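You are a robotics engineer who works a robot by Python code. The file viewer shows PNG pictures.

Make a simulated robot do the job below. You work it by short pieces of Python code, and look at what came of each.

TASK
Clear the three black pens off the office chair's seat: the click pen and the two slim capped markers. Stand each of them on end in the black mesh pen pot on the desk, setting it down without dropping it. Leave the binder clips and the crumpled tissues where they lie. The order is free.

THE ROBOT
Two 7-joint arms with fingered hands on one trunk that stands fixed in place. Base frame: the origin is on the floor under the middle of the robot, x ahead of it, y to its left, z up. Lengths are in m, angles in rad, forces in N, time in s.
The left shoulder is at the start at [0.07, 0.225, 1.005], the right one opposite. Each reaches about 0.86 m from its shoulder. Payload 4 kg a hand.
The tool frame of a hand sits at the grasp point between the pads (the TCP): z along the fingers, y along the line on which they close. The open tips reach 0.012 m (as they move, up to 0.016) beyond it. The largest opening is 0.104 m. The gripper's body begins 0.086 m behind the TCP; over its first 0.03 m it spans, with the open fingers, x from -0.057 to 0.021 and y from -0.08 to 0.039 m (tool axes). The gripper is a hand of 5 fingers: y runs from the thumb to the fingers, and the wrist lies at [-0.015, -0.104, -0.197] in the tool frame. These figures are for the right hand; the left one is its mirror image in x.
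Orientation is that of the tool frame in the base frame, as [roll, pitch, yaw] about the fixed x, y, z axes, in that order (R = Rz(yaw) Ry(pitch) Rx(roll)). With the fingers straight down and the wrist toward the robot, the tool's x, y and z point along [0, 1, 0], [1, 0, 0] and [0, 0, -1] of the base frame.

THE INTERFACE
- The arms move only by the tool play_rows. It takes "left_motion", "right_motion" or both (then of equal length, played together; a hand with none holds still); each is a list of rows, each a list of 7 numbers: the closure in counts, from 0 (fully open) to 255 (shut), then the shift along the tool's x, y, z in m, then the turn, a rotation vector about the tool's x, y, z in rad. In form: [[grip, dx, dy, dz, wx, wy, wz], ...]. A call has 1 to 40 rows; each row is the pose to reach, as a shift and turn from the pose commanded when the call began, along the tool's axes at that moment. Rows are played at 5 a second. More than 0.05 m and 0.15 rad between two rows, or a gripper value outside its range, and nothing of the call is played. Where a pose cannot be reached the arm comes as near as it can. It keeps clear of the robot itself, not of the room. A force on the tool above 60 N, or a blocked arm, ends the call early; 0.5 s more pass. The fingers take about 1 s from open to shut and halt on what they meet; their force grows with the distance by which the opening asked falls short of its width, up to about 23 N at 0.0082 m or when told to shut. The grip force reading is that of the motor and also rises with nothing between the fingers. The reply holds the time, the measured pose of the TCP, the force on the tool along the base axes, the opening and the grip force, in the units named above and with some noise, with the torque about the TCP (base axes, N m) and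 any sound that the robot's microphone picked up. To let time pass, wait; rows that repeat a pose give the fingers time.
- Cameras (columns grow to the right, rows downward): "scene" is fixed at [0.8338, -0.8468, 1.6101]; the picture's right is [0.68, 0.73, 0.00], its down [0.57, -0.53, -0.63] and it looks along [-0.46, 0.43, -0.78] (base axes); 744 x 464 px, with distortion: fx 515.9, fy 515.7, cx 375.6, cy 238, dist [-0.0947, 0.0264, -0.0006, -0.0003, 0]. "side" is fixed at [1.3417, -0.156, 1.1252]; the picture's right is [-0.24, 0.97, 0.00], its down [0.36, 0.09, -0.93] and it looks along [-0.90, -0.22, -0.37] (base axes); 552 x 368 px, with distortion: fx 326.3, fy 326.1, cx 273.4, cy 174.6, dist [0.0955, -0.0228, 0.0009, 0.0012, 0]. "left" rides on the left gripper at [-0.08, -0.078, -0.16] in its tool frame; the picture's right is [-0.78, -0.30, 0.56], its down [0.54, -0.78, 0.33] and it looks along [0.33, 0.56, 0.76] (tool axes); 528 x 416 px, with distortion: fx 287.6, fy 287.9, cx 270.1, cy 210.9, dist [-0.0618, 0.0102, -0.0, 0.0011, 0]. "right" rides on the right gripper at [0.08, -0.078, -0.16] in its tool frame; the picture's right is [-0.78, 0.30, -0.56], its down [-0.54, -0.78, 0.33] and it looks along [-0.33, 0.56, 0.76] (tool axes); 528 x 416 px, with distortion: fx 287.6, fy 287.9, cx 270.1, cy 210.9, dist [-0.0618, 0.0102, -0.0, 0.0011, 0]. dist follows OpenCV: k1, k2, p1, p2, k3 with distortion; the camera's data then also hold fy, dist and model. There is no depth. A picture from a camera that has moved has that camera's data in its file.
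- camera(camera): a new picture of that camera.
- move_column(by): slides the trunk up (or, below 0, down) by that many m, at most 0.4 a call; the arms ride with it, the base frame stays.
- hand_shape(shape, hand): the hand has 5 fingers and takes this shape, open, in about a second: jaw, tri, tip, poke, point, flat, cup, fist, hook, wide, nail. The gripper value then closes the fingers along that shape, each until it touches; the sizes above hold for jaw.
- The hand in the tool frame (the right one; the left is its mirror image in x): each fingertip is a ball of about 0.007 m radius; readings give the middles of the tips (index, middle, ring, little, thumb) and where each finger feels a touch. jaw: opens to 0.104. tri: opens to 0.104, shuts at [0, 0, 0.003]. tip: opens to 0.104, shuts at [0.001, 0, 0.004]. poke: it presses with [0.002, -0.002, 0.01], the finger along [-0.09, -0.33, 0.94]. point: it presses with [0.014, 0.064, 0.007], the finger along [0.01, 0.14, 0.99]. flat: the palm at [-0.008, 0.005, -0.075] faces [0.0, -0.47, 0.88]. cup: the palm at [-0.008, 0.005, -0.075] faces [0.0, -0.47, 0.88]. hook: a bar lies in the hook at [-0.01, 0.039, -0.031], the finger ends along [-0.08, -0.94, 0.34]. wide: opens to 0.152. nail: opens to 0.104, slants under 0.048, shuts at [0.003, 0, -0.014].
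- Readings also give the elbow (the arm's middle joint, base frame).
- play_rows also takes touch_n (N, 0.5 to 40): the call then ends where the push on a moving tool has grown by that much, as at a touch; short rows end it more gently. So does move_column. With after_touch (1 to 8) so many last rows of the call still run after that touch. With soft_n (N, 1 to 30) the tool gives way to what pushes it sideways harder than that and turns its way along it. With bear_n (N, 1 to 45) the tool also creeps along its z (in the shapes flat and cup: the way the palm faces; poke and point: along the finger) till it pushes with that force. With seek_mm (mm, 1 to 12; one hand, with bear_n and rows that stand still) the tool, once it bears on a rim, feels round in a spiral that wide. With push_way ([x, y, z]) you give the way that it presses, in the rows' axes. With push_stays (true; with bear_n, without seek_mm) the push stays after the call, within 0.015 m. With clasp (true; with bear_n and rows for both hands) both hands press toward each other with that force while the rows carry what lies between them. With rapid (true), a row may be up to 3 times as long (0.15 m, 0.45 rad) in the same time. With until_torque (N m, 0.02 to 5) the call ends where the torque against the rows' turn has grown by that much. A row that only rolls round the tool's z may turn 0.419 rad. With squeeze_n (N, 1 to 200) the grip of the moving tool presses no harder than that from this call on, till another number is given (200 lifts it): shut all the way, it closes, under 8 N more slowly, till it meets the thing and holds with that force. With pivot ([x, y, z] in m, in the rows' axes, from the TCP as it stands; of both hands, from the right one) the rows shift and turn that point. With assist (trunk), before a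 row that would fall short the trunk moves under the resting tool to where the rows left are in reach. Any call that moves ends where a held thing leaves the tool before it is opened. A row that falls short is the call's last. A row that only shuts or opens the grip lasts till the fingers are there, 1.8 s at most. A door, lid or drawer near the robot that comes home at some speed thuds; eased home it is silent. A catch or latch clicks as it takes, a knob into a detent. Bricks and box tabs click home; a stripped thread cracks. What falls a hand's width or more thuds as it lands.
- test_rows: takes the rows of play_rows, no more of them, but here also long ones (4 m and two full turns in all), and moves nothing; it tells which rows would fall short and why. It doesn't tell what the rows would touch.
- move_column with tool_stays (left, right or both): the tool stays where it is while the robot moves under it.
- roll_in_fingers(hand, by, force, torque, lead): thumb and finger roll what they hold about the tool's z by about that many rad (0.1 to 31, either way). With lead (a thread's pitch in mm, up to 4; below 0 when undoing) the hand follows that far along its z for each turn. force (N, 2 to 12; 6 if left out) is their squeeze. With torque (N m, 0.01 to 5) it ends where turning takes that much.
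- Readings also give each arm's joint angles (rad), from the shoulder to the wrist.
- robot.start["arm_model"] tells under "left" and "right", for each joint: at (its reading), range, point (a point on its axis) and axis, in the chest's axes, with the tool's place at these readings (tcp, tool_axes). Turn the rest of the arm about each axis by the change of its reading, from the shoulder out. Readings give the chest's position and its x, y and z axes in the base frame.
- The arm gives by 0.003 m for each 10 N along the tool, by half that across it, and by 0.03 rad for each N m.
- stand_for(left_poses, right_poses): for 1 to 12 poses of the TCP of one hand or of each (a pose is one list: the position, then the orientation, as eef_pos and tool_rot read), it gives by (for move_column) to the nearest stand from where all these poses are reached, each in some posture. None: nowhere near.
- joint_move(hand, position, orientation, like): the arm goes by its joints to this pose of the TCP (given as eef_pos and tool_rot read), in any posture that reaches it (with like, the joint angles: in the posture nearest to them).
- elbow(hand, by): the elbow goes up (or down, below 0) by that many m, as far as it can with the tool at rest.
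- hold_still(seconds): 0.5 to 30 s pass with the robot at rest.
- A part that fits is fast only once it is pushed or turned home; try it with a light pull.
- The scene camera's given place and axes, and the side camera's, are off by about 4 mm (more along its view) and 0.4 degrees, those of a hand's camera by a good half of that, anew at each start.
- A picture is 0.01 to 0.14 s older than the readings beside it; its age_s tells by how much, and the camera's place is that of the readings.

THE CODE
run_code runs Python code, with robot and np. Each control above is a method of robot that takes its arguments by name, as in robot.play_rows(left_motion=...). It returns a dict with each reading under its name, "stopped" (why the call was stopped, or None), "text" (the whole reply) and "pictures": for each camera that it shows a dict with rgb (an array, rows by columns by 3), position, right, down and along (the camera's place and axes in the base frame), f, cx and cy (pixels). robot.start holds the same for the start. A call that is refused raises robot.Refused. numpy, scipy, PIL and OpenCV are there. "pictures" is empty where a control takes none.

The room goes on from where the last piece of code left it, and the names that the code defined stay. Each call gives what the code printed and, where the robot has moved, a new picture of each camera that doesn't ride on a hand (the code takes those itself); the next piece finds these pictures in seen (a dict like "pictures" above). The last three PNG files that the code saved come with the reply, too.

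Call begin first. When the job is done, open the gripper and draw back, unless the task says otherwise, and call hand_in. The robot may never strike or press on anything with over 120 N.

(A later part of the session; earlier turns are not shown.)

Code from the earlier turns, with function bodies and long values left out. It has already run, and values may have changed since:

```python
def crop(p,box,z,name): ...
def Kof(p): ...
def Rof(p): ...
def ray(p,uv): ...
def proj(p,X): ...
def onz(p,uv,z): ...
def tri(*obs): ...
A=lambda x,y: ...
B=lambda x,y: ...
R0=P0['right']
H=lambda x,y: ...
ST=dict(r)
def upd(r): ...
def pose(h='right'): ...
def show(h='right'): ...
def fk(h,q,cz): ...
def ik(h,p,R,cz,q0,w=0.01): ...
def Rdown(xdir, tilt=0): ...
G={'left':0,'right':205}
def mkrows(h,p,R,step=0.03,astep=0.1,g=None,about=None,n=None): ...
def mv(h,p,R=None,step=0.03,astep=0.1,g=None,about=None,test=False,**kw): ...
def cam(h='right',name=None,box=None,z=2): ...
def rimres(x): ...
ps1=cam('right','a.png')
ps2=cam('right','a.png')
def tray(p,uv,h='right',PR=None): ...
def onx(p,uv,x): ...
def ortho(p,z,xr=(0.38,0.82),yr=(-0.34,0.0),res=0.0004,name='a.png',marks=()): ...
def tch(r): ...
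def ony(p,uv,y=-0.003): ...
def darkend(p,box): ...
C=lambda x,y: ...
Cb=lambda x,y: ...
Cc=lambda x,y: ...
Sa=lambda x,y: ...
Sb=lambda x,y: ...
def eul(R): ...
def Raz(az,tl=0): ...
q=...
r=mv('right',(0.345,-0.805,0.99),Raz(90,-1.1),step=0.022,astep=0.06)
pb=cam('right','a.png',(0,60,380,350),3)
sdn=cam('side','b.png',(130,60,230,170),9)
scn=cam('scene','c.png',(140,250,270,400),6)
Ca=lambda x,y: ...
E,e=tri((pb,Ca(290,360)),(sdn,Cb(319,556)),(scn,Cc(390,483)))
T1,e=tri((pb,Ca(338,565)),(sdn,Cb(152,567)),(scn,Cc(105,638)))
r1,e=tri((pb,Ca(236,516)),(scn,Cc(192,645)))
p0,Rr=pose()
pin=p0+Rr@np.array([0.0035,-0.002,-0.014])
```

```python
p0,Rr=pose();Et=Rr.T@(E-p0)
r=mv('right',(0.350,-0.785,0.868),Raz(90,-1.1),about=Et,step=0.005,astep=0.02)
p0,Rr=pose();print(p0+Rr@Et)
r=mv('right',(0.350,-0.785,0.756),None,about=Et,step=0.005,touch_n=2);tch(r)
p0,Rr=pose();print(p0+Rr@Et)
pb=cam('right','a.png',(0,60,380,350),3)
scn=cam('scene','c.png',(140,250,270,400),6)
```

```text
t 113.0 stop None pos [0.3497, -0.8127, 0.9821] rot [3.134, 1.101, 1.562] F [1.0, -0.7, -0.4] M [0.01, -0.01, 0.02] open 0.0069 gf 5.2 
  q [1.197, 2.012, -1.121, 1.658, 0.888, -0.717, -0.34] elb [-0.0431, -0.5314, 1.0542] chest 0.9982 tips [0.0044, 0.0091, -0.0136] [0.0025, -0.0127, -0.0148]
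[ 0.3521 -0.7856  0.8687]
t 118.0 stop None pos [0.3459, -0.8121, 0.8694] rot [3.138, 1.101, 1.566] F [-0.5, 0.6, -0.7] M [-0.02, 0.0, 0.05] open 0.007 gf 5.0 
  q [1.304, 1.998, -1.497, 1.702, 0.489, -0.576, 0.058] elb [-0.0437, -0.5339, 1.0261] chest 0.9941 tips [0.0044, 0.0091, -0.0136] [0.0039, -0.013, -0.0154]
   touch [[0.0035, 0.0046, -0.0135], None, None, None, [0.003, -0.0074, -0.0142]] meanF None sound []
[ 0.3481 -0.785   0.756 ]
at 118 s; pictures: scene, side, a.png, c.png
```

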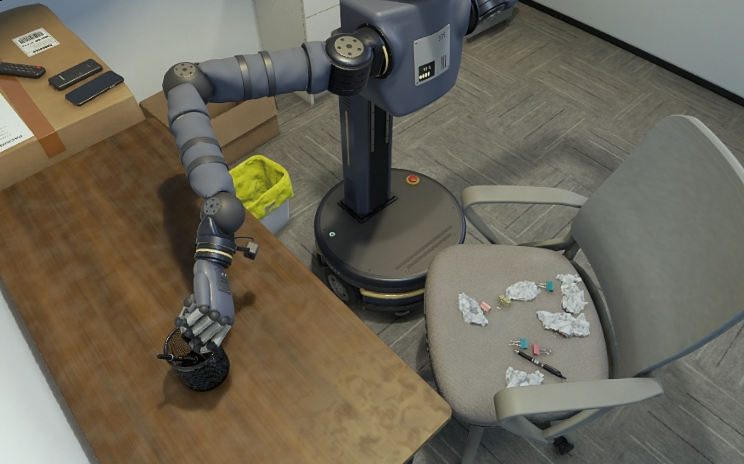

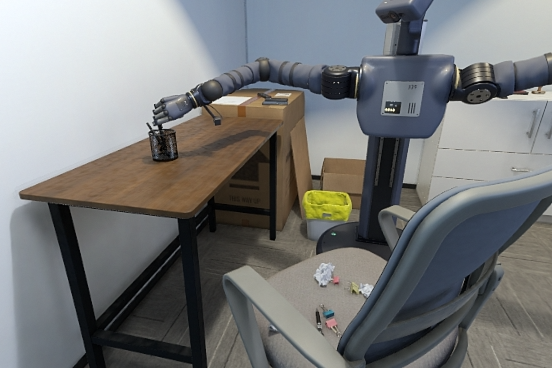

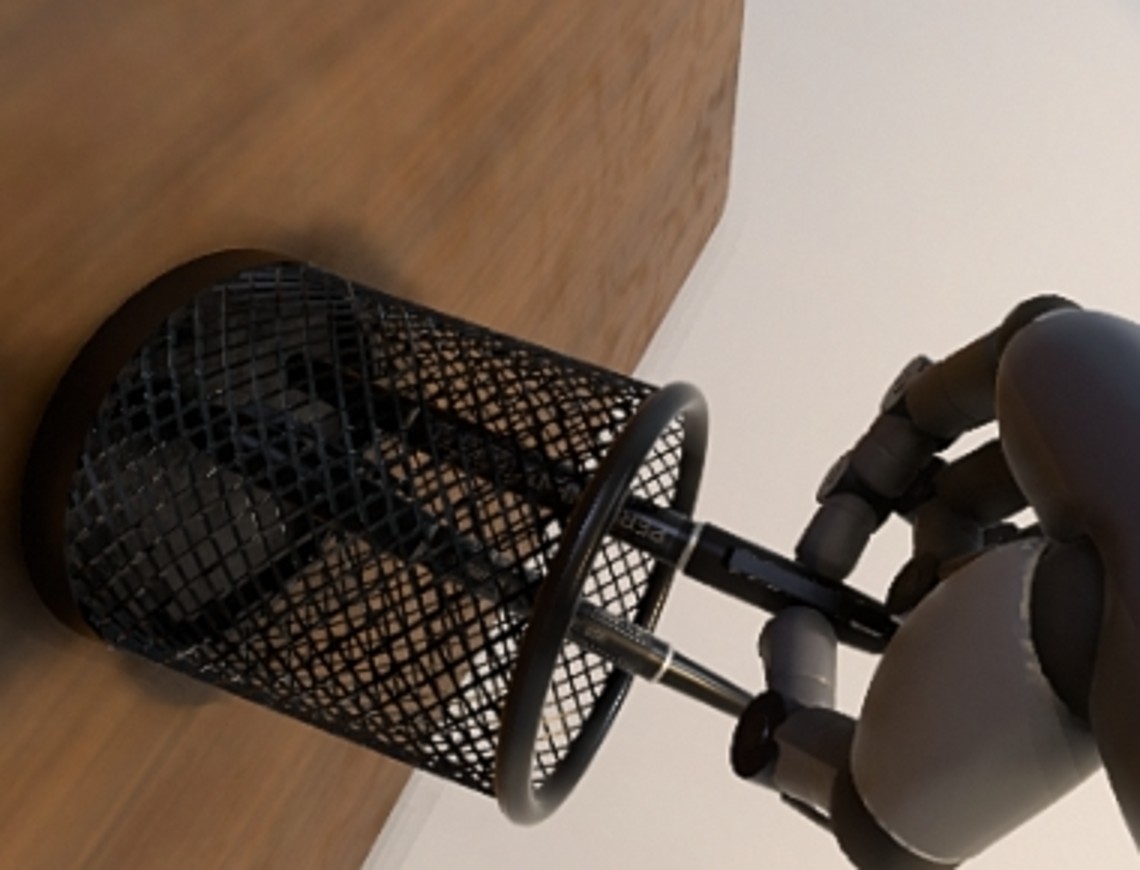

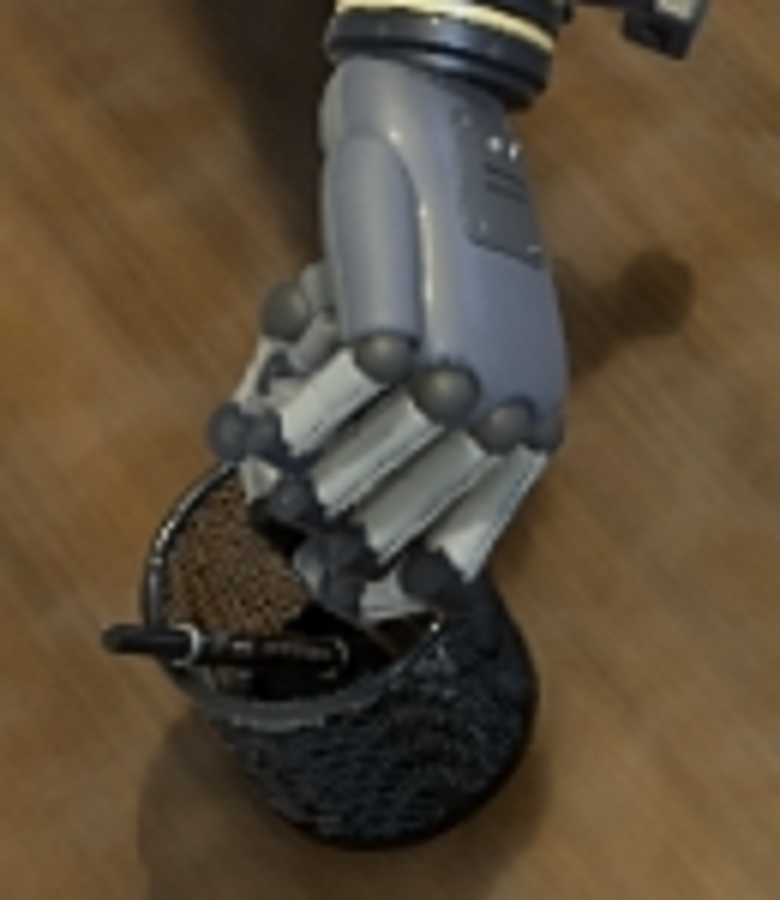

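```python
r=mv('right',(0.349,-0.784,0.755),Raz(90,-0.96),about=Et,step=0.003,astep=0.025)
p0,Rr=pose();print(p0+Rr@Et)
r=mv('right',p0+[0,0,-0.018],None,step=0.0012,touch_n=1.2);tch(r)
r=upd(robot.hold_still(seconds=0.6));show();tch(r)
p0,Rr=pose();print(p0+Rr@Et)
pb=cam('right','a.png',(0,60,380,350),3)
sdn=cam('side','b.png',(130,80,230,170),9)
```

```text
t 119.9 stop None pos [0.3485, -0.8274, 0.8638] rot [-3.133, 0.957, 1.582] F [-0.7, 0.1, -0.1] M [0.03, -0.02, 0.02] open 0.007 gf 4.8 
  q [1.152, 1.97, -1.367, 1.564, 0.871, -0.494, -0.171] elb [-0.0295, -0.5372, 1.0404] chest 0.9941 tips [0.0044, 0.0091, -0.0136] [0.0017, -0.0131, -0.015]
[ 0.3498 -0.7843  0.7555]
t 123.0 stop stopped in row 13 (right hand): the force on the tool changed by as much as was asked; the commanded pose now lies on the row's line, as far along as the tool got pos [0.3476, -0.8261, 0.8537] rot [-3.133, 0.957, 1.582] F [0.5, -1.3, 1.0] M [0.03, -0.02, 0.0] open 0.0071 gf 5.4 
  q [1.168, 1.967, -1.407, 1.569, 0.819, -0.48, -0.119] elb [-0.0277, -0.537, 1.0397] chest 0.9941 tips [0.0044, 0.0091, -0.0136] [0.0031, -0.0132, -0.015]
   touch [[0.004, 0.0046, -0.013], None, None, None, [0.0019, -0.0064, -0.014]] meanF None sound []
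t 123.6 stop None pos [0.3475, -0.8262, 0.8537] rot [-3.133, 0.957, 1.582] F [0.4, 0.2, 1.0] M [0.02, 0.0, -0.01] open 0.0071 gf 4.6 
  q [1.168, 1.967, -1.407, 1.569, 0.819, -0.48, -0.119] elb [-0.0277, -0.537, 1.0397] chest 0.9941 tips [0.0044, 0.0091, -0.0136] [0.0031, -0.0132, -0.015]
   touch [[0.0043, 0.0055, -0.0136], None, None, None, [0.0017, -0.0071, -0.0143]] meanF [0.25, 0.34, 1.02] sound []
[ 0.3488 -0.7831  0.7454]
at 124 s; pictures: scene, side, a.png, b.png
```

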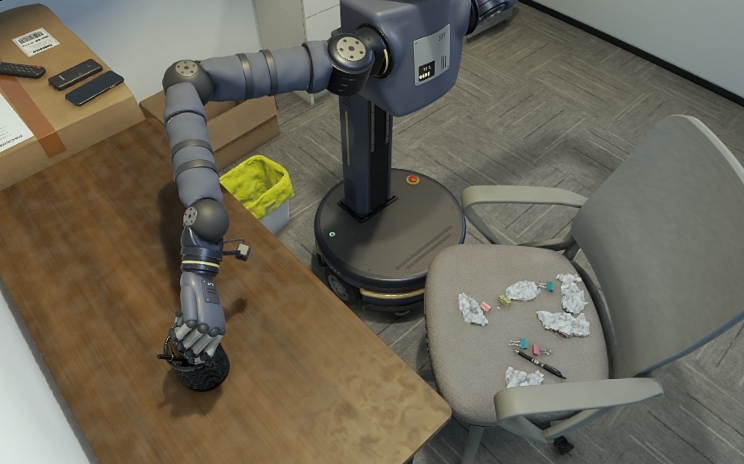

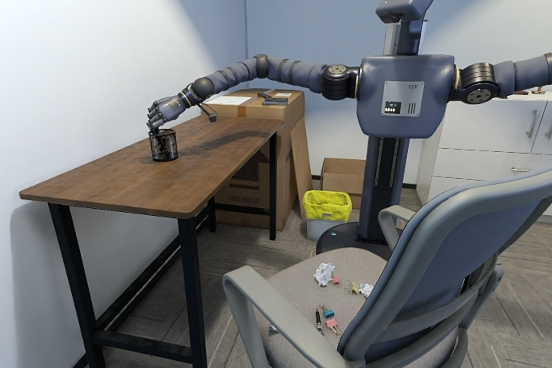

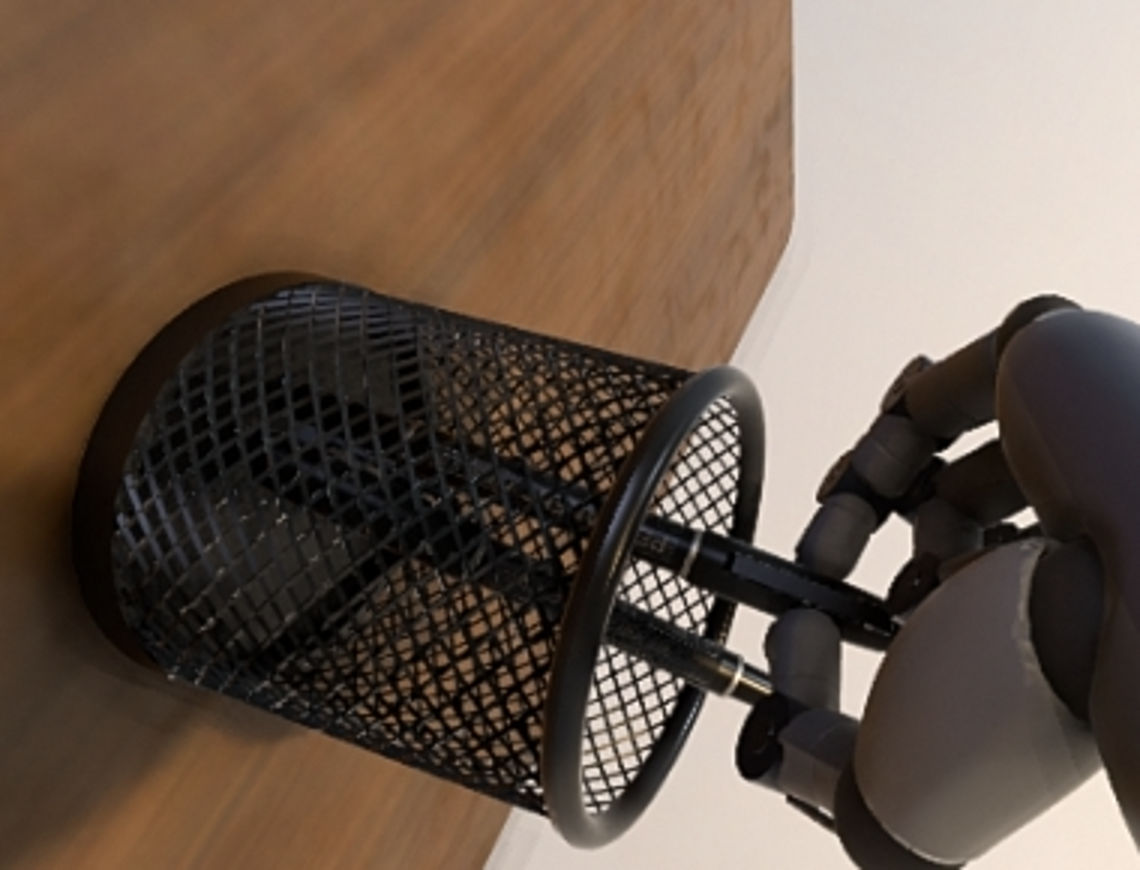

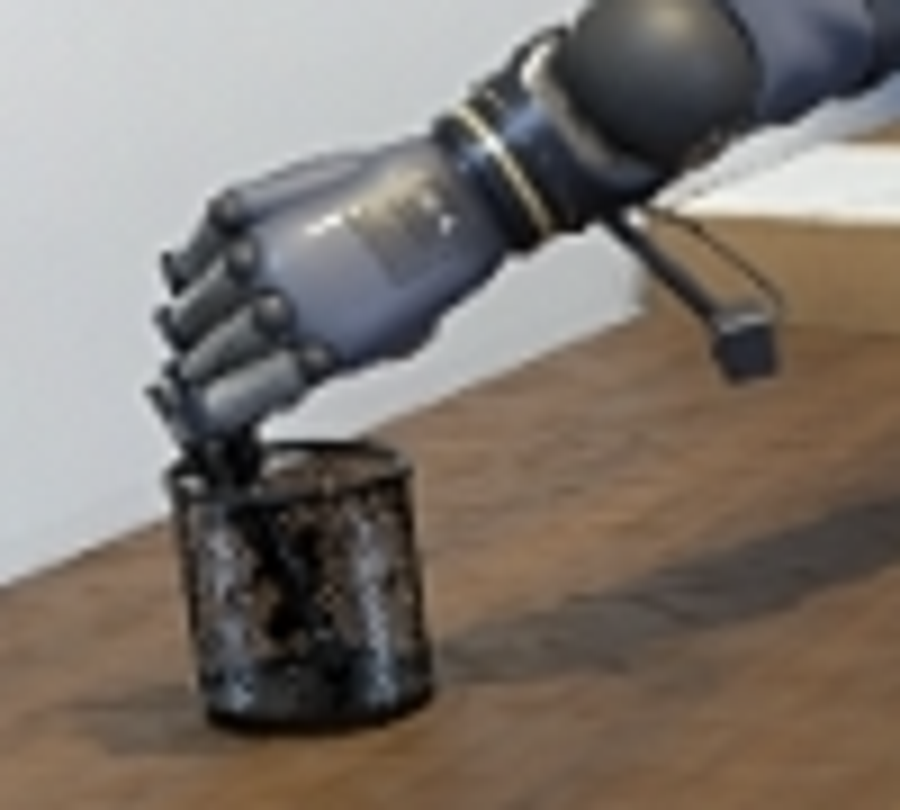

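```python
r=upd(robot.play_rows(right_motion=[[g,0,0,0,0,0,0] for g in (232,220,210,198,198,198)]));G['right']=198;show();tch(r)
pb=cam('right','a.png',(0,60,380,350),3)
p0,Rr=pose()
r=mv('right',p0+[0,0.035,0.06],None,step=0.008);tch(r)
pb=cam('right','b.png',(0,60,380,350),3)
scn=cam('scene','c.png',(140,280,270,400),6)
```

```text
t 125.5 stop None pos [0.3488, -0.8278, 0.8533] rot [-3.133, 0.957, 1.582] F [0.1, -0.2, -0.2] M [0.02, 0.02, 0.0] open 0.0226 gf 0.1 
  q [1.166, 1.963, -1.405, 1.566, 0.82, -0.48, -0.12] elb [-0.0292, -0.5388, 1.0397] chest 0.9941 tips [0.0012, 0.019, -0.0134] [0.0032, -0.0193, -0.0152]
   touch None meanF [-0.03, -0.03, 0.23] sound []
t 127.7 stop None pos [0.346, -0.7916, 0.9139] rot [-3.133, 0.957, 1.582] F [0.2, 0.5, -0.1] M [0.04, 0.0, 0.01] open 0.0226 gf 0.1 
  q [1.126, 2.042, -1.215, 1.707, 0.935, -0.642, -0.201] elb [-0.045, -0.5254, 1.0616] chest 0.9941 tips [0.0012, 0.019, -0.0134] [0.0032, -0.0193, -0.0152]
   touch None meanF None sound []
at 128 s; pictures: scene, side, a.png, b.png, c.png
```

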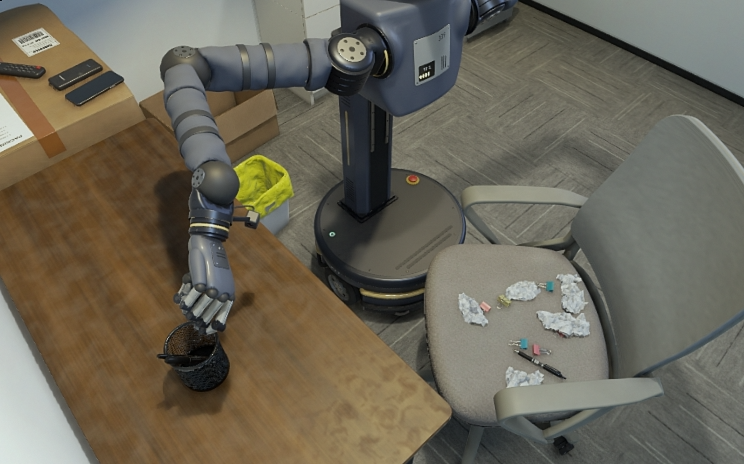

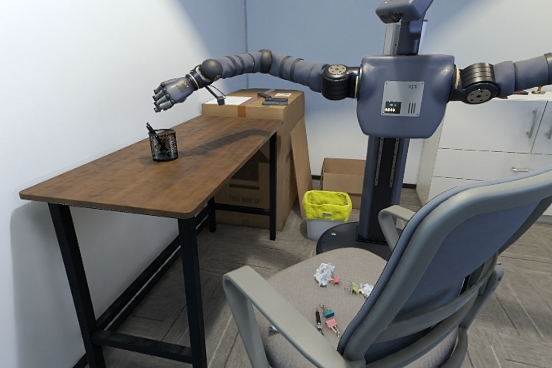

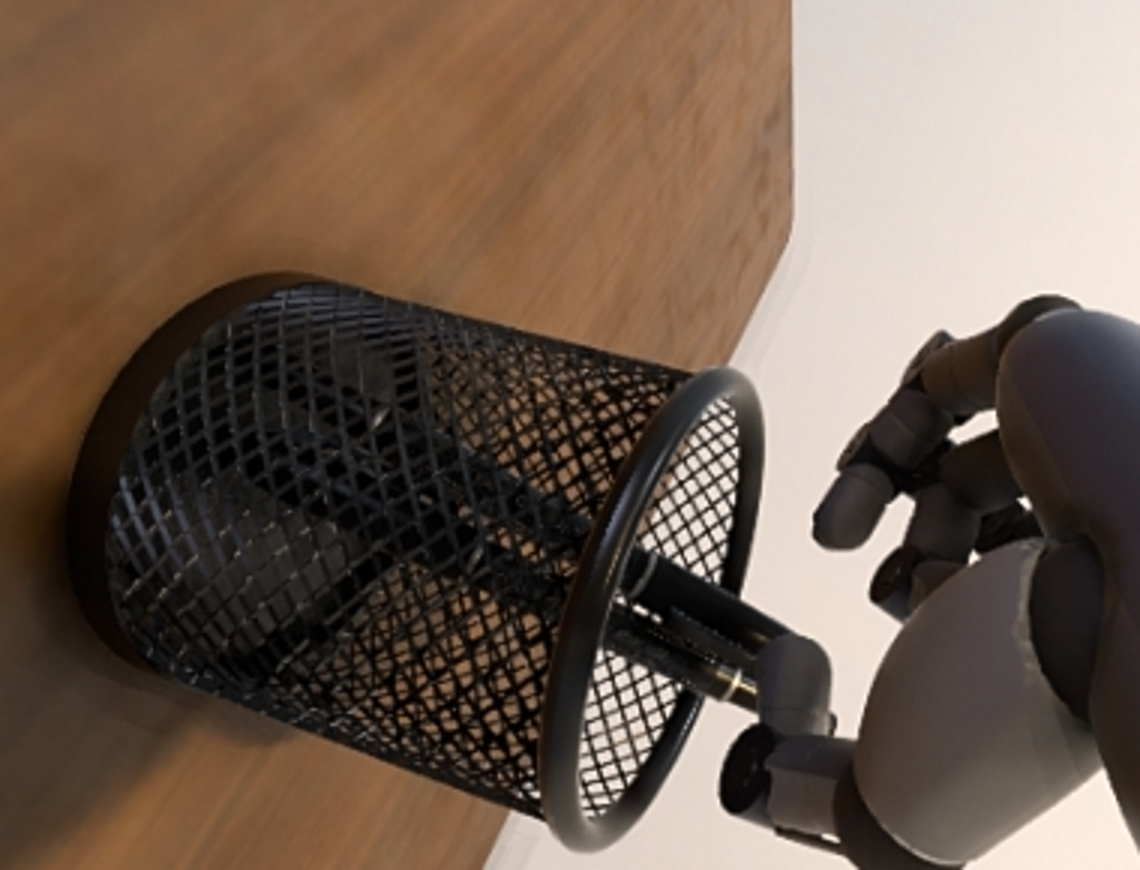

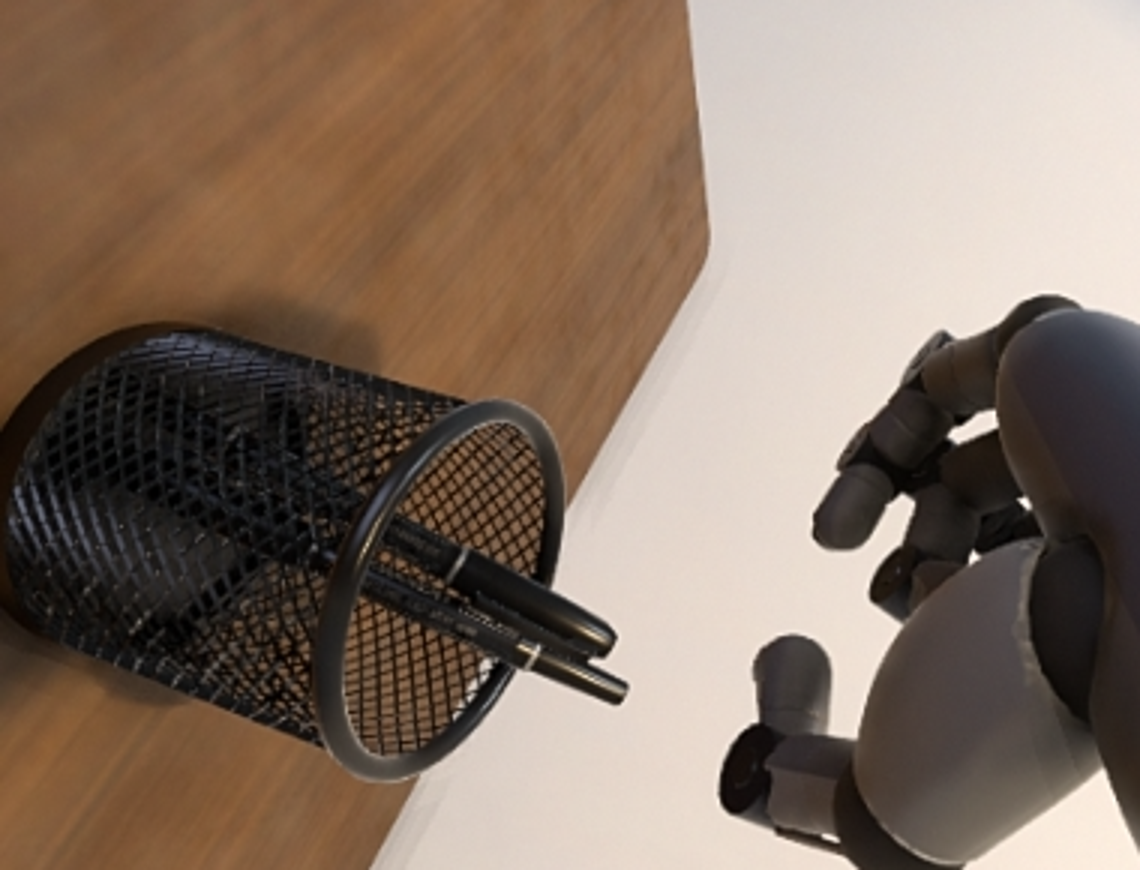

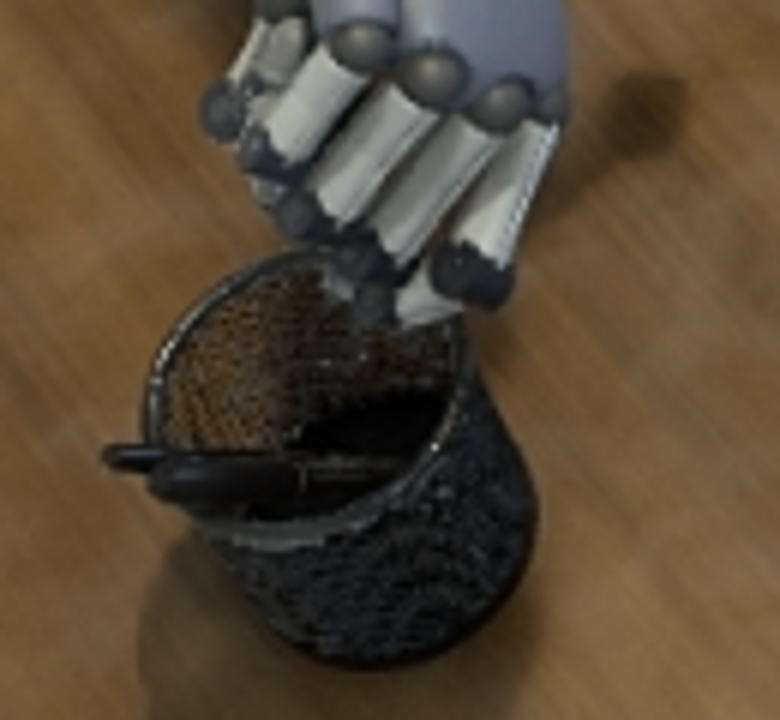

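```python
r=mv('right',(0.38,-0.62,0.99),Raz(90,-0.8))
r=mv('right',(0.50,-0.32,0.84),Raz(85,0))
r=upd(robot.hand_shape(shape='tip',hand='right'));show()
for g in (205,228):
    r=upd(robot.play_rows(right_motion=[[g,0,0,0,0,0,0]]*3));G['right']=g;print(r['right_opening'],r['right_fingertips'])
    p=cam('right',f'g{g}.png',(150,130,400,380),4)
ptip=p
print('corner',tri((ps1,H(497,78)),(R0,H(274,163))))
for uv in [(400,62),(300,28),(220,0)]: print(onz(ps1,H(*uv),0.55),onz(ps1,H(*uv),0.53))
for uv in [(200,155),(100,143),(0,140)]: print(onz(R0,H(*uv),0.55),onz(R0,H(*uv),0.53))
for P in [(0.67,-0.198,0.472),(0.71,-0.189,0.472),(0.76,-0.178,0.472)]:
  for cz in (0.9,0.8,0.72):
    q,e=ik('right',np.array(P),Raz(12.4),cz,np.array([1.08,0.1,-1.28,0.7,0.47,-1.5,1.95]));pts=fk('right',q,cz)[2]
    print(P,cz,'err %.3f'%e,q.round(2),'elb',pts[3].round(3),'wr',pts[5].round(3))
```

```text
t 129.6 stop None pos [0.3821, -0.6192, 0.9874] rot [3.133, 0.804, 1.564] F [1.6, 0.5, -0.5] M [-0.02, -0.01, 0.02] open 0.0226 gf 0.0 
  q [1.115, 1.944, -0.773, 2.068, 1.072, -1.25, -0.016] elb [-0.0198, -0.5346, 1.0528] chest 0.9946 tips [0.0012, 0.019, -0.0134] [0.0032, -0.0193, -0.0152]
t 132.5 stop None pos [0.497, -0.3203, 0.8425] rot [-3.137, -0.003, 1.481] F [0.4, 0.2, 0.5] M [0.01, 0.01, -0.03] open 0.0226 gf 0.1 
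  q [1.011, 1.236, -0.771, 2.149, 1.065, -1.478, 0.871] elb [0.18, -0.5328, 0.9443] chest 0.9956 tips [0.0012, 0.019, -0.0134] [0.0032, -0.0193, -0.0152]
t 133.4 stop None pos [0.4967, -0.3207, 0.8427] rot [-3.138, -0.002, 1.48] F [1.1, 0.3, -0.7] M [-0.01, 0.0, 0.01] open 0.0944 gf 0.0 
  q [1.011, 1.239, -0.77, 2.15, 1.065, -1.477, 0.871] elb [0.1819, -0.5326, 0.9425] chest 0.9956 tips [-0.0006, 0.055, 0.0029] [0.0006, -0.0586, 0.0021]
0.0195 [[0.0, 0.0156, 0.0037], [-0.0087, -0.0044, -0.0472], [-0.0253, -0.0067, -0.0547], [-0.0349, -0.0076, -0.0619], [0.0004, -0.0185, 0.003]]
0.01 [[0.0009, 0.0114, 0.0036], [-0.0087, -0.0044, -0.0472], [-0.0249, -0.0065, -0.056], [-0.0364, -0.008, -0.0618], [-0.0005, -0.0128, 0.0027]]
corner (array([ 0.8758, -0.1478,  0.5646]), [0.0003, 0.0003])
[ 0.8341 -0.0899  0.55  ] [ 0.8625 -0.084   0.53  ]
[ 0.7943 -0.0353  0.55  ] [ 0.8197 -0.0254  0.53  ]
[0.7682 0.0025 0.55  ] [0.7917 0.0153 0.53  ]
[ 0.8255 -0.0766  0.55  ] [ 0.8414 -0.0681  0.53  ]
[0.7538 0.003  0.55  ] [0.7676 0.0139 0.53  ]
[0.6832 0.064  0.55  ] [0.6948 0.0767 0.53  ]
(0.67, -0.198, 0.472) 0.9 err 0.000 [ 1.09  0.09 -1.27  0.63  0.48 -1.56  1.96] elb [ 0.366 -0.234  0.753] wr [ 0.633 -0.099  0.669]
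(0.67, -0.198, 0.472) 0.8 err 0.000 [ 1.19  0.21 -1.23  0.92  0.53 -1.81  1.95] elb [ 0.376 -0.274  0.686] wr [ 0.633 -0.099  0.669]
(0.67, -0.198, 0.472) 0.72 err 0.000 [ 1.3   0.24 -1.19  1.01  0.57 -1.95  1.9 ] elb [ 0.385 -0.285  0.641] wr [ 0.633 -0.099  0.669]
(0.71, -0.189, 0.472) 0.9 err 0.127 [ 1.18 -0.14 -1.29  0.13  0.51 -1.29  1.84] elb [ 0.372 -0.159  0.783] wr [ 0.655 -0.096  0.672]
(0.71, -0.189, 0.472) 0.8 err 0.000 [ 1.28  0.   -1.24  0.47  0.52 -1.62  1.82] elb [ 0.388 -0.207  0.712] wr [ 0.673 -0.09   0.669]
(0.71, -0.189, 0.472) 0.72 err 0.000 [ 1.38  0.07 -1.21  0.64  0.55 -1.79  1.79] elb [ 0.395 -0.23   0.663] wr [ 0.673 -0.09   0.669]
(0.76, -0.178, 0.472) 0.9 err 0.469 [ 1.19 -0.14 -1.23  0.12  0.46 -1.18  1.84] elb [ 0.374 -0.161  0.786] wr [ 0.659 -0.101  0.679]
(0.76, -0.178, 0.472) 0.8 err 0.276 [ 1.33 -0.16 -0.99  0.12  0.28 -1.37  1.73] elb [ 0.386 -0.156  0.734] wr [ 0.684 -0.091  0.672]
(0.76, -0.178, 0.472) 0.72 err 0.199 [ 1.46 -0.16 -1.13  0.13  0.46 -1.49  1.66] elb [ 0.392 -0.154  0.694] wr [ 0.694 -0.087  0.669]
at 138 s; pictures: scene, side, g205.png, g228.png
```

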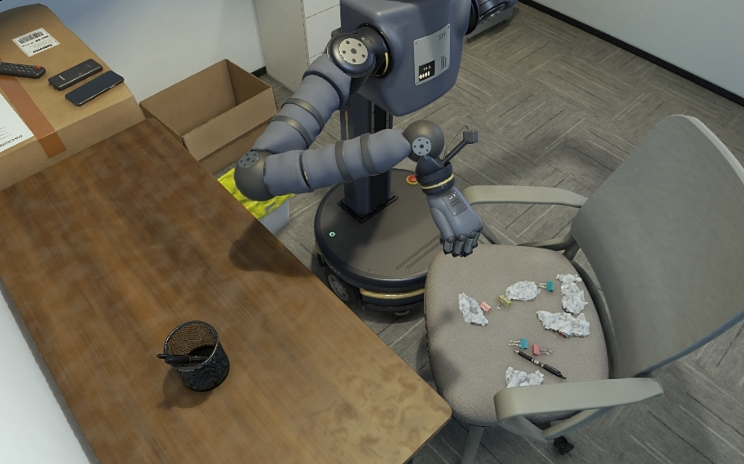

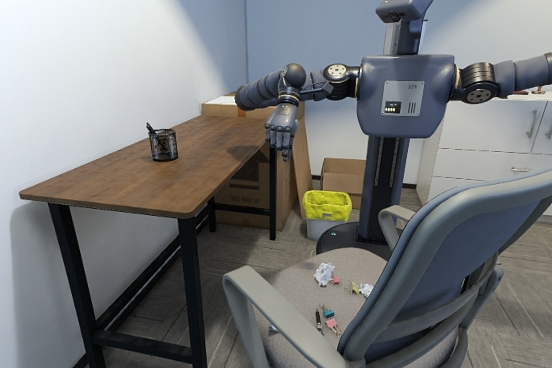

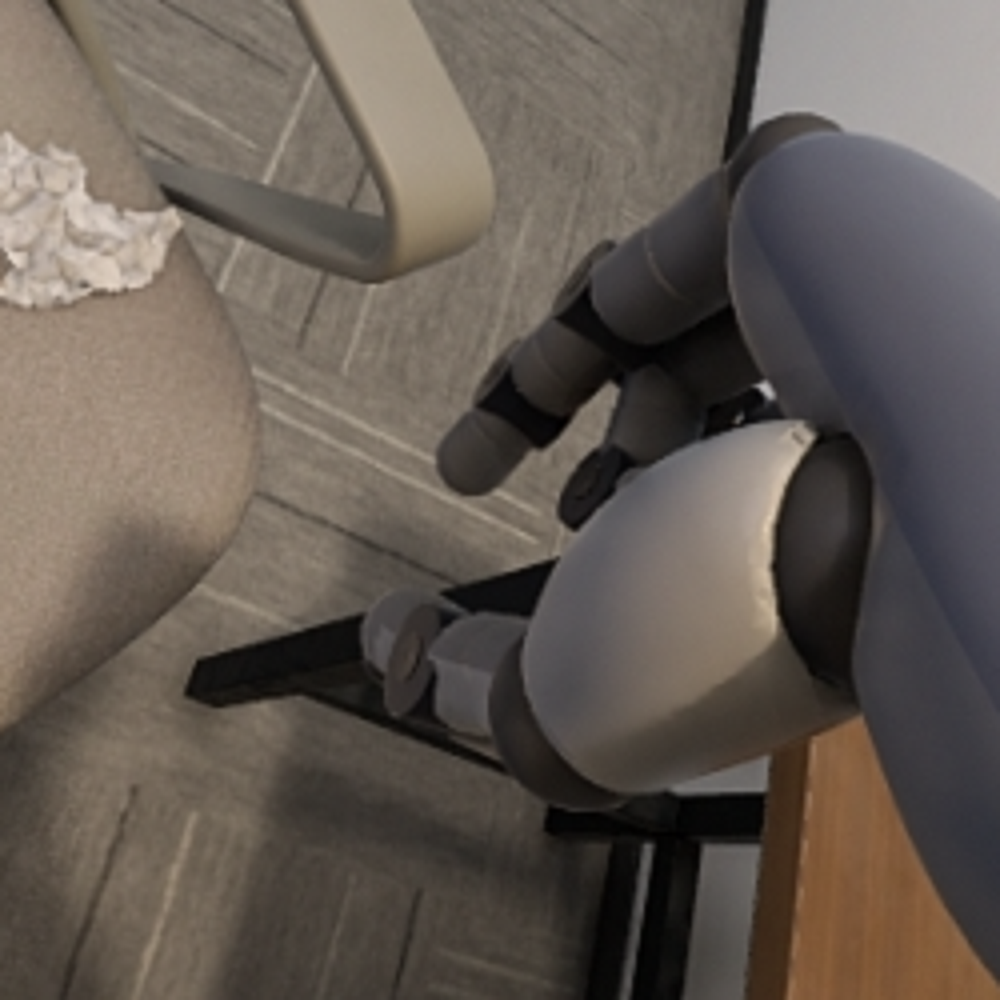

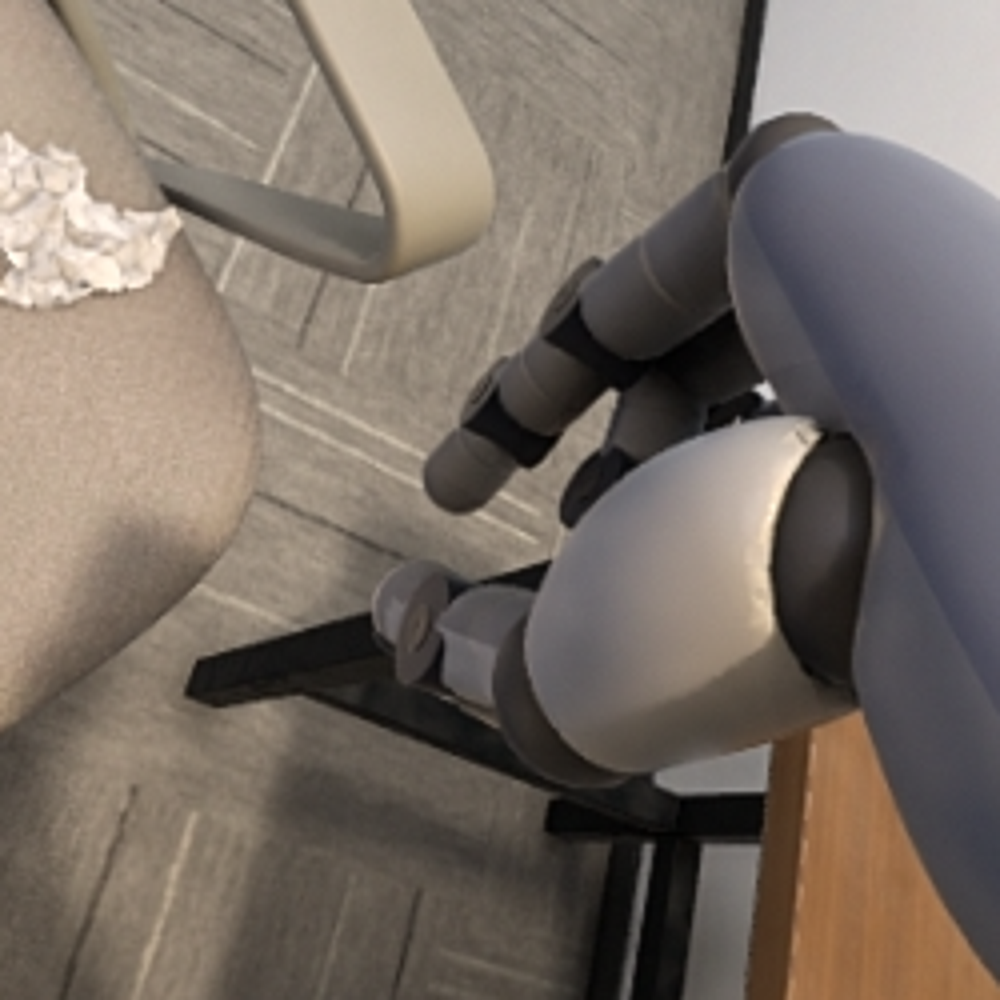

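```python
r=upd(robot.play_rows(right_motion=[[207,0,0,0,0,0,0]]*2));G['right']=207
mv('right',(0.60,-0.25,0.62),Raz(55,0.1),test=True)
r=mv('right',(0.60,-0.25,0.62),Raz(55,0.1),step=0.02)
r=upd(robot.move_column(by=-0.07));show()
pc1=cam('right','a.png')
mv('right',(0.665,-0.205,0.535),Raz(15,0.25),test=True)
r=mv('right',(0.665,-0.205,0.535),Raz(15,0.25),step=0.012,astep=0.05)
pc2=cam('right','b.png')
```

```text
every row is in reach
right fingertips at the last pose, as now bent (base frame): [[0.615, -0.259, 0.615], [0.59, -0.259, 0.665], [0.578, -0.271, 0.672], [0.57, -0.281, 0.676], [0.586, -0.239, 0.616]]
t 141.6 stop None pos [0.6001, -0.25, 0.6199] rot [3.14, -0.097, 0.969] F [-0.2, 0.1, -0.4] M [0.03, -0.01, 0.0] open 0.0191 gf 0.2 
  q [0.794, 0.709, -1.033, 1.662, 0.382, -1.403, 1.47] elb [0.2627, -0.4268, 0.8197] chest 0.9943 tips [-0.0005, 0.0173, 0.0036] [-0.0001, -0.0177, 0.0026]
t 143.0 stop None pos [0.5993, -0.2507, 0.5498] rot [3.139, -0.097, 0.969] F [0.0, 0.4, -0.5] M [-0.01, 0.02, 0.01] open 0.0191 gf 0.0 
  q [0.799, 0.712, -1.037, 1.665, 0.386, -1.405, 1.473] elb [0.2621, -0.4293, 0.7462] chest 0.9243 tips [-0.0005, 0.0173, 0.0036] [-0.0001, -0.0177, 0.0026]
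every row is in reach
right fingertips at the last pose, as now bent (base frame): [[0.671, -0.221, 0.531], [0.645, -0.206, 0.578], [0.627, -0.208, 0.583], [0.614, -0.21, 0.585], [0.662, -0.187, 0.532]]
t 146.3 stop None pos [0.666, -0.2037, 0.534] rot [-3.134, -0.25, 0.256] F [0.5, -0.1, 0.1] M [-0.02, 0.0, 0.01] open 0.0191 gf 0.0 
  q [0.88, 0.279, -0.967, 1.162, 0.147, -1.644, 2.026] elb [0.3266, -0.3006, 0.7287] chest 0.9252 tips [-0.0005, 0.0173, 0.0036] [-0.0001, -0.0177, 0.0026]
at 146 s; pictures: scene, side, a.png, b.png
```

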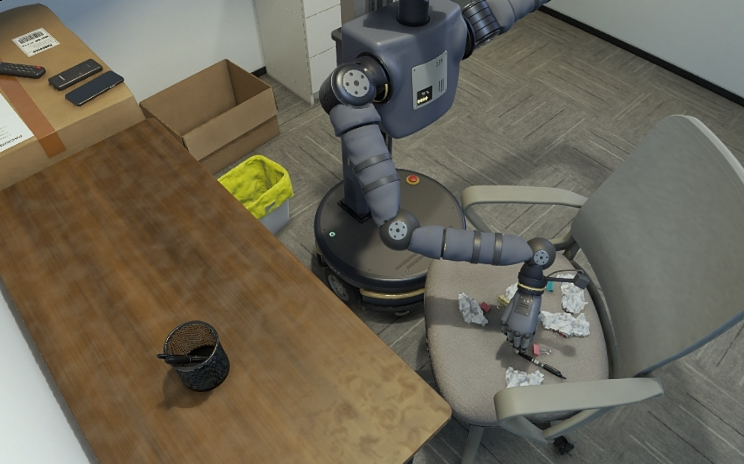

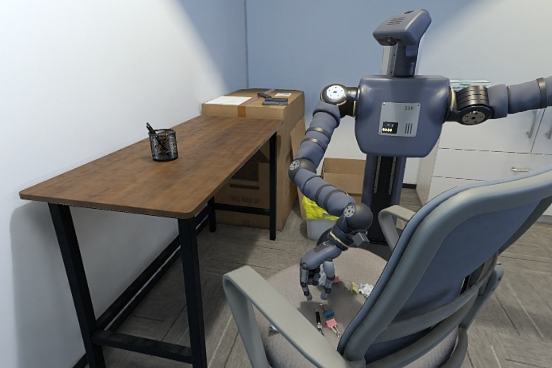

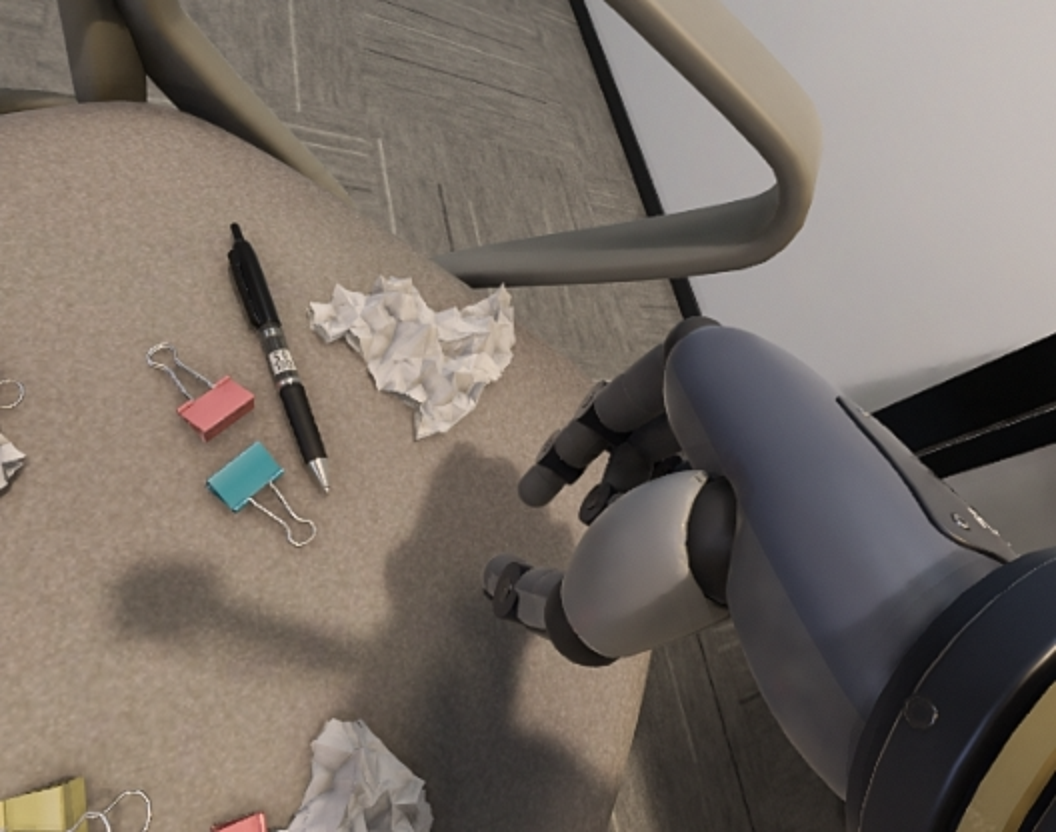

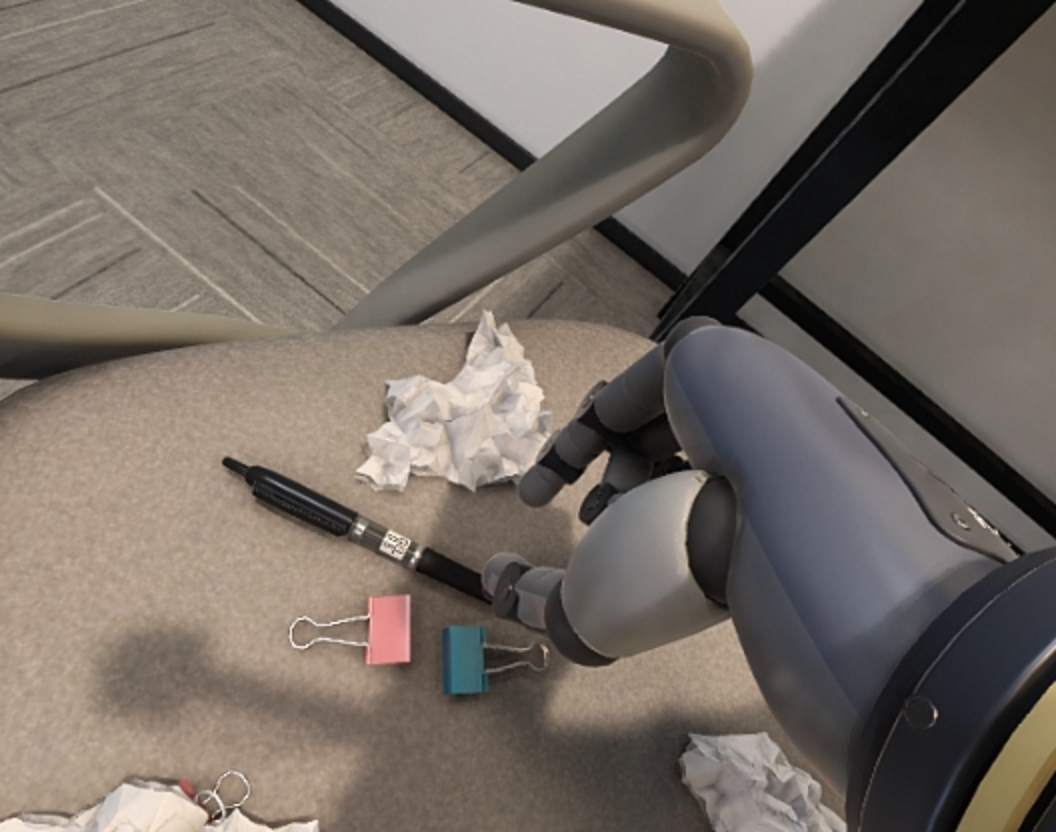

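```python
crop(pc1,(65,100,265,285),6,'a.png')
crop(pc2,(100,190,300,360),6,'b.png')
crop(ps2,(140,55,290,195),7,'c.png')
```

```text
at 146 s; pictures: a.png, b.png, c.png
```

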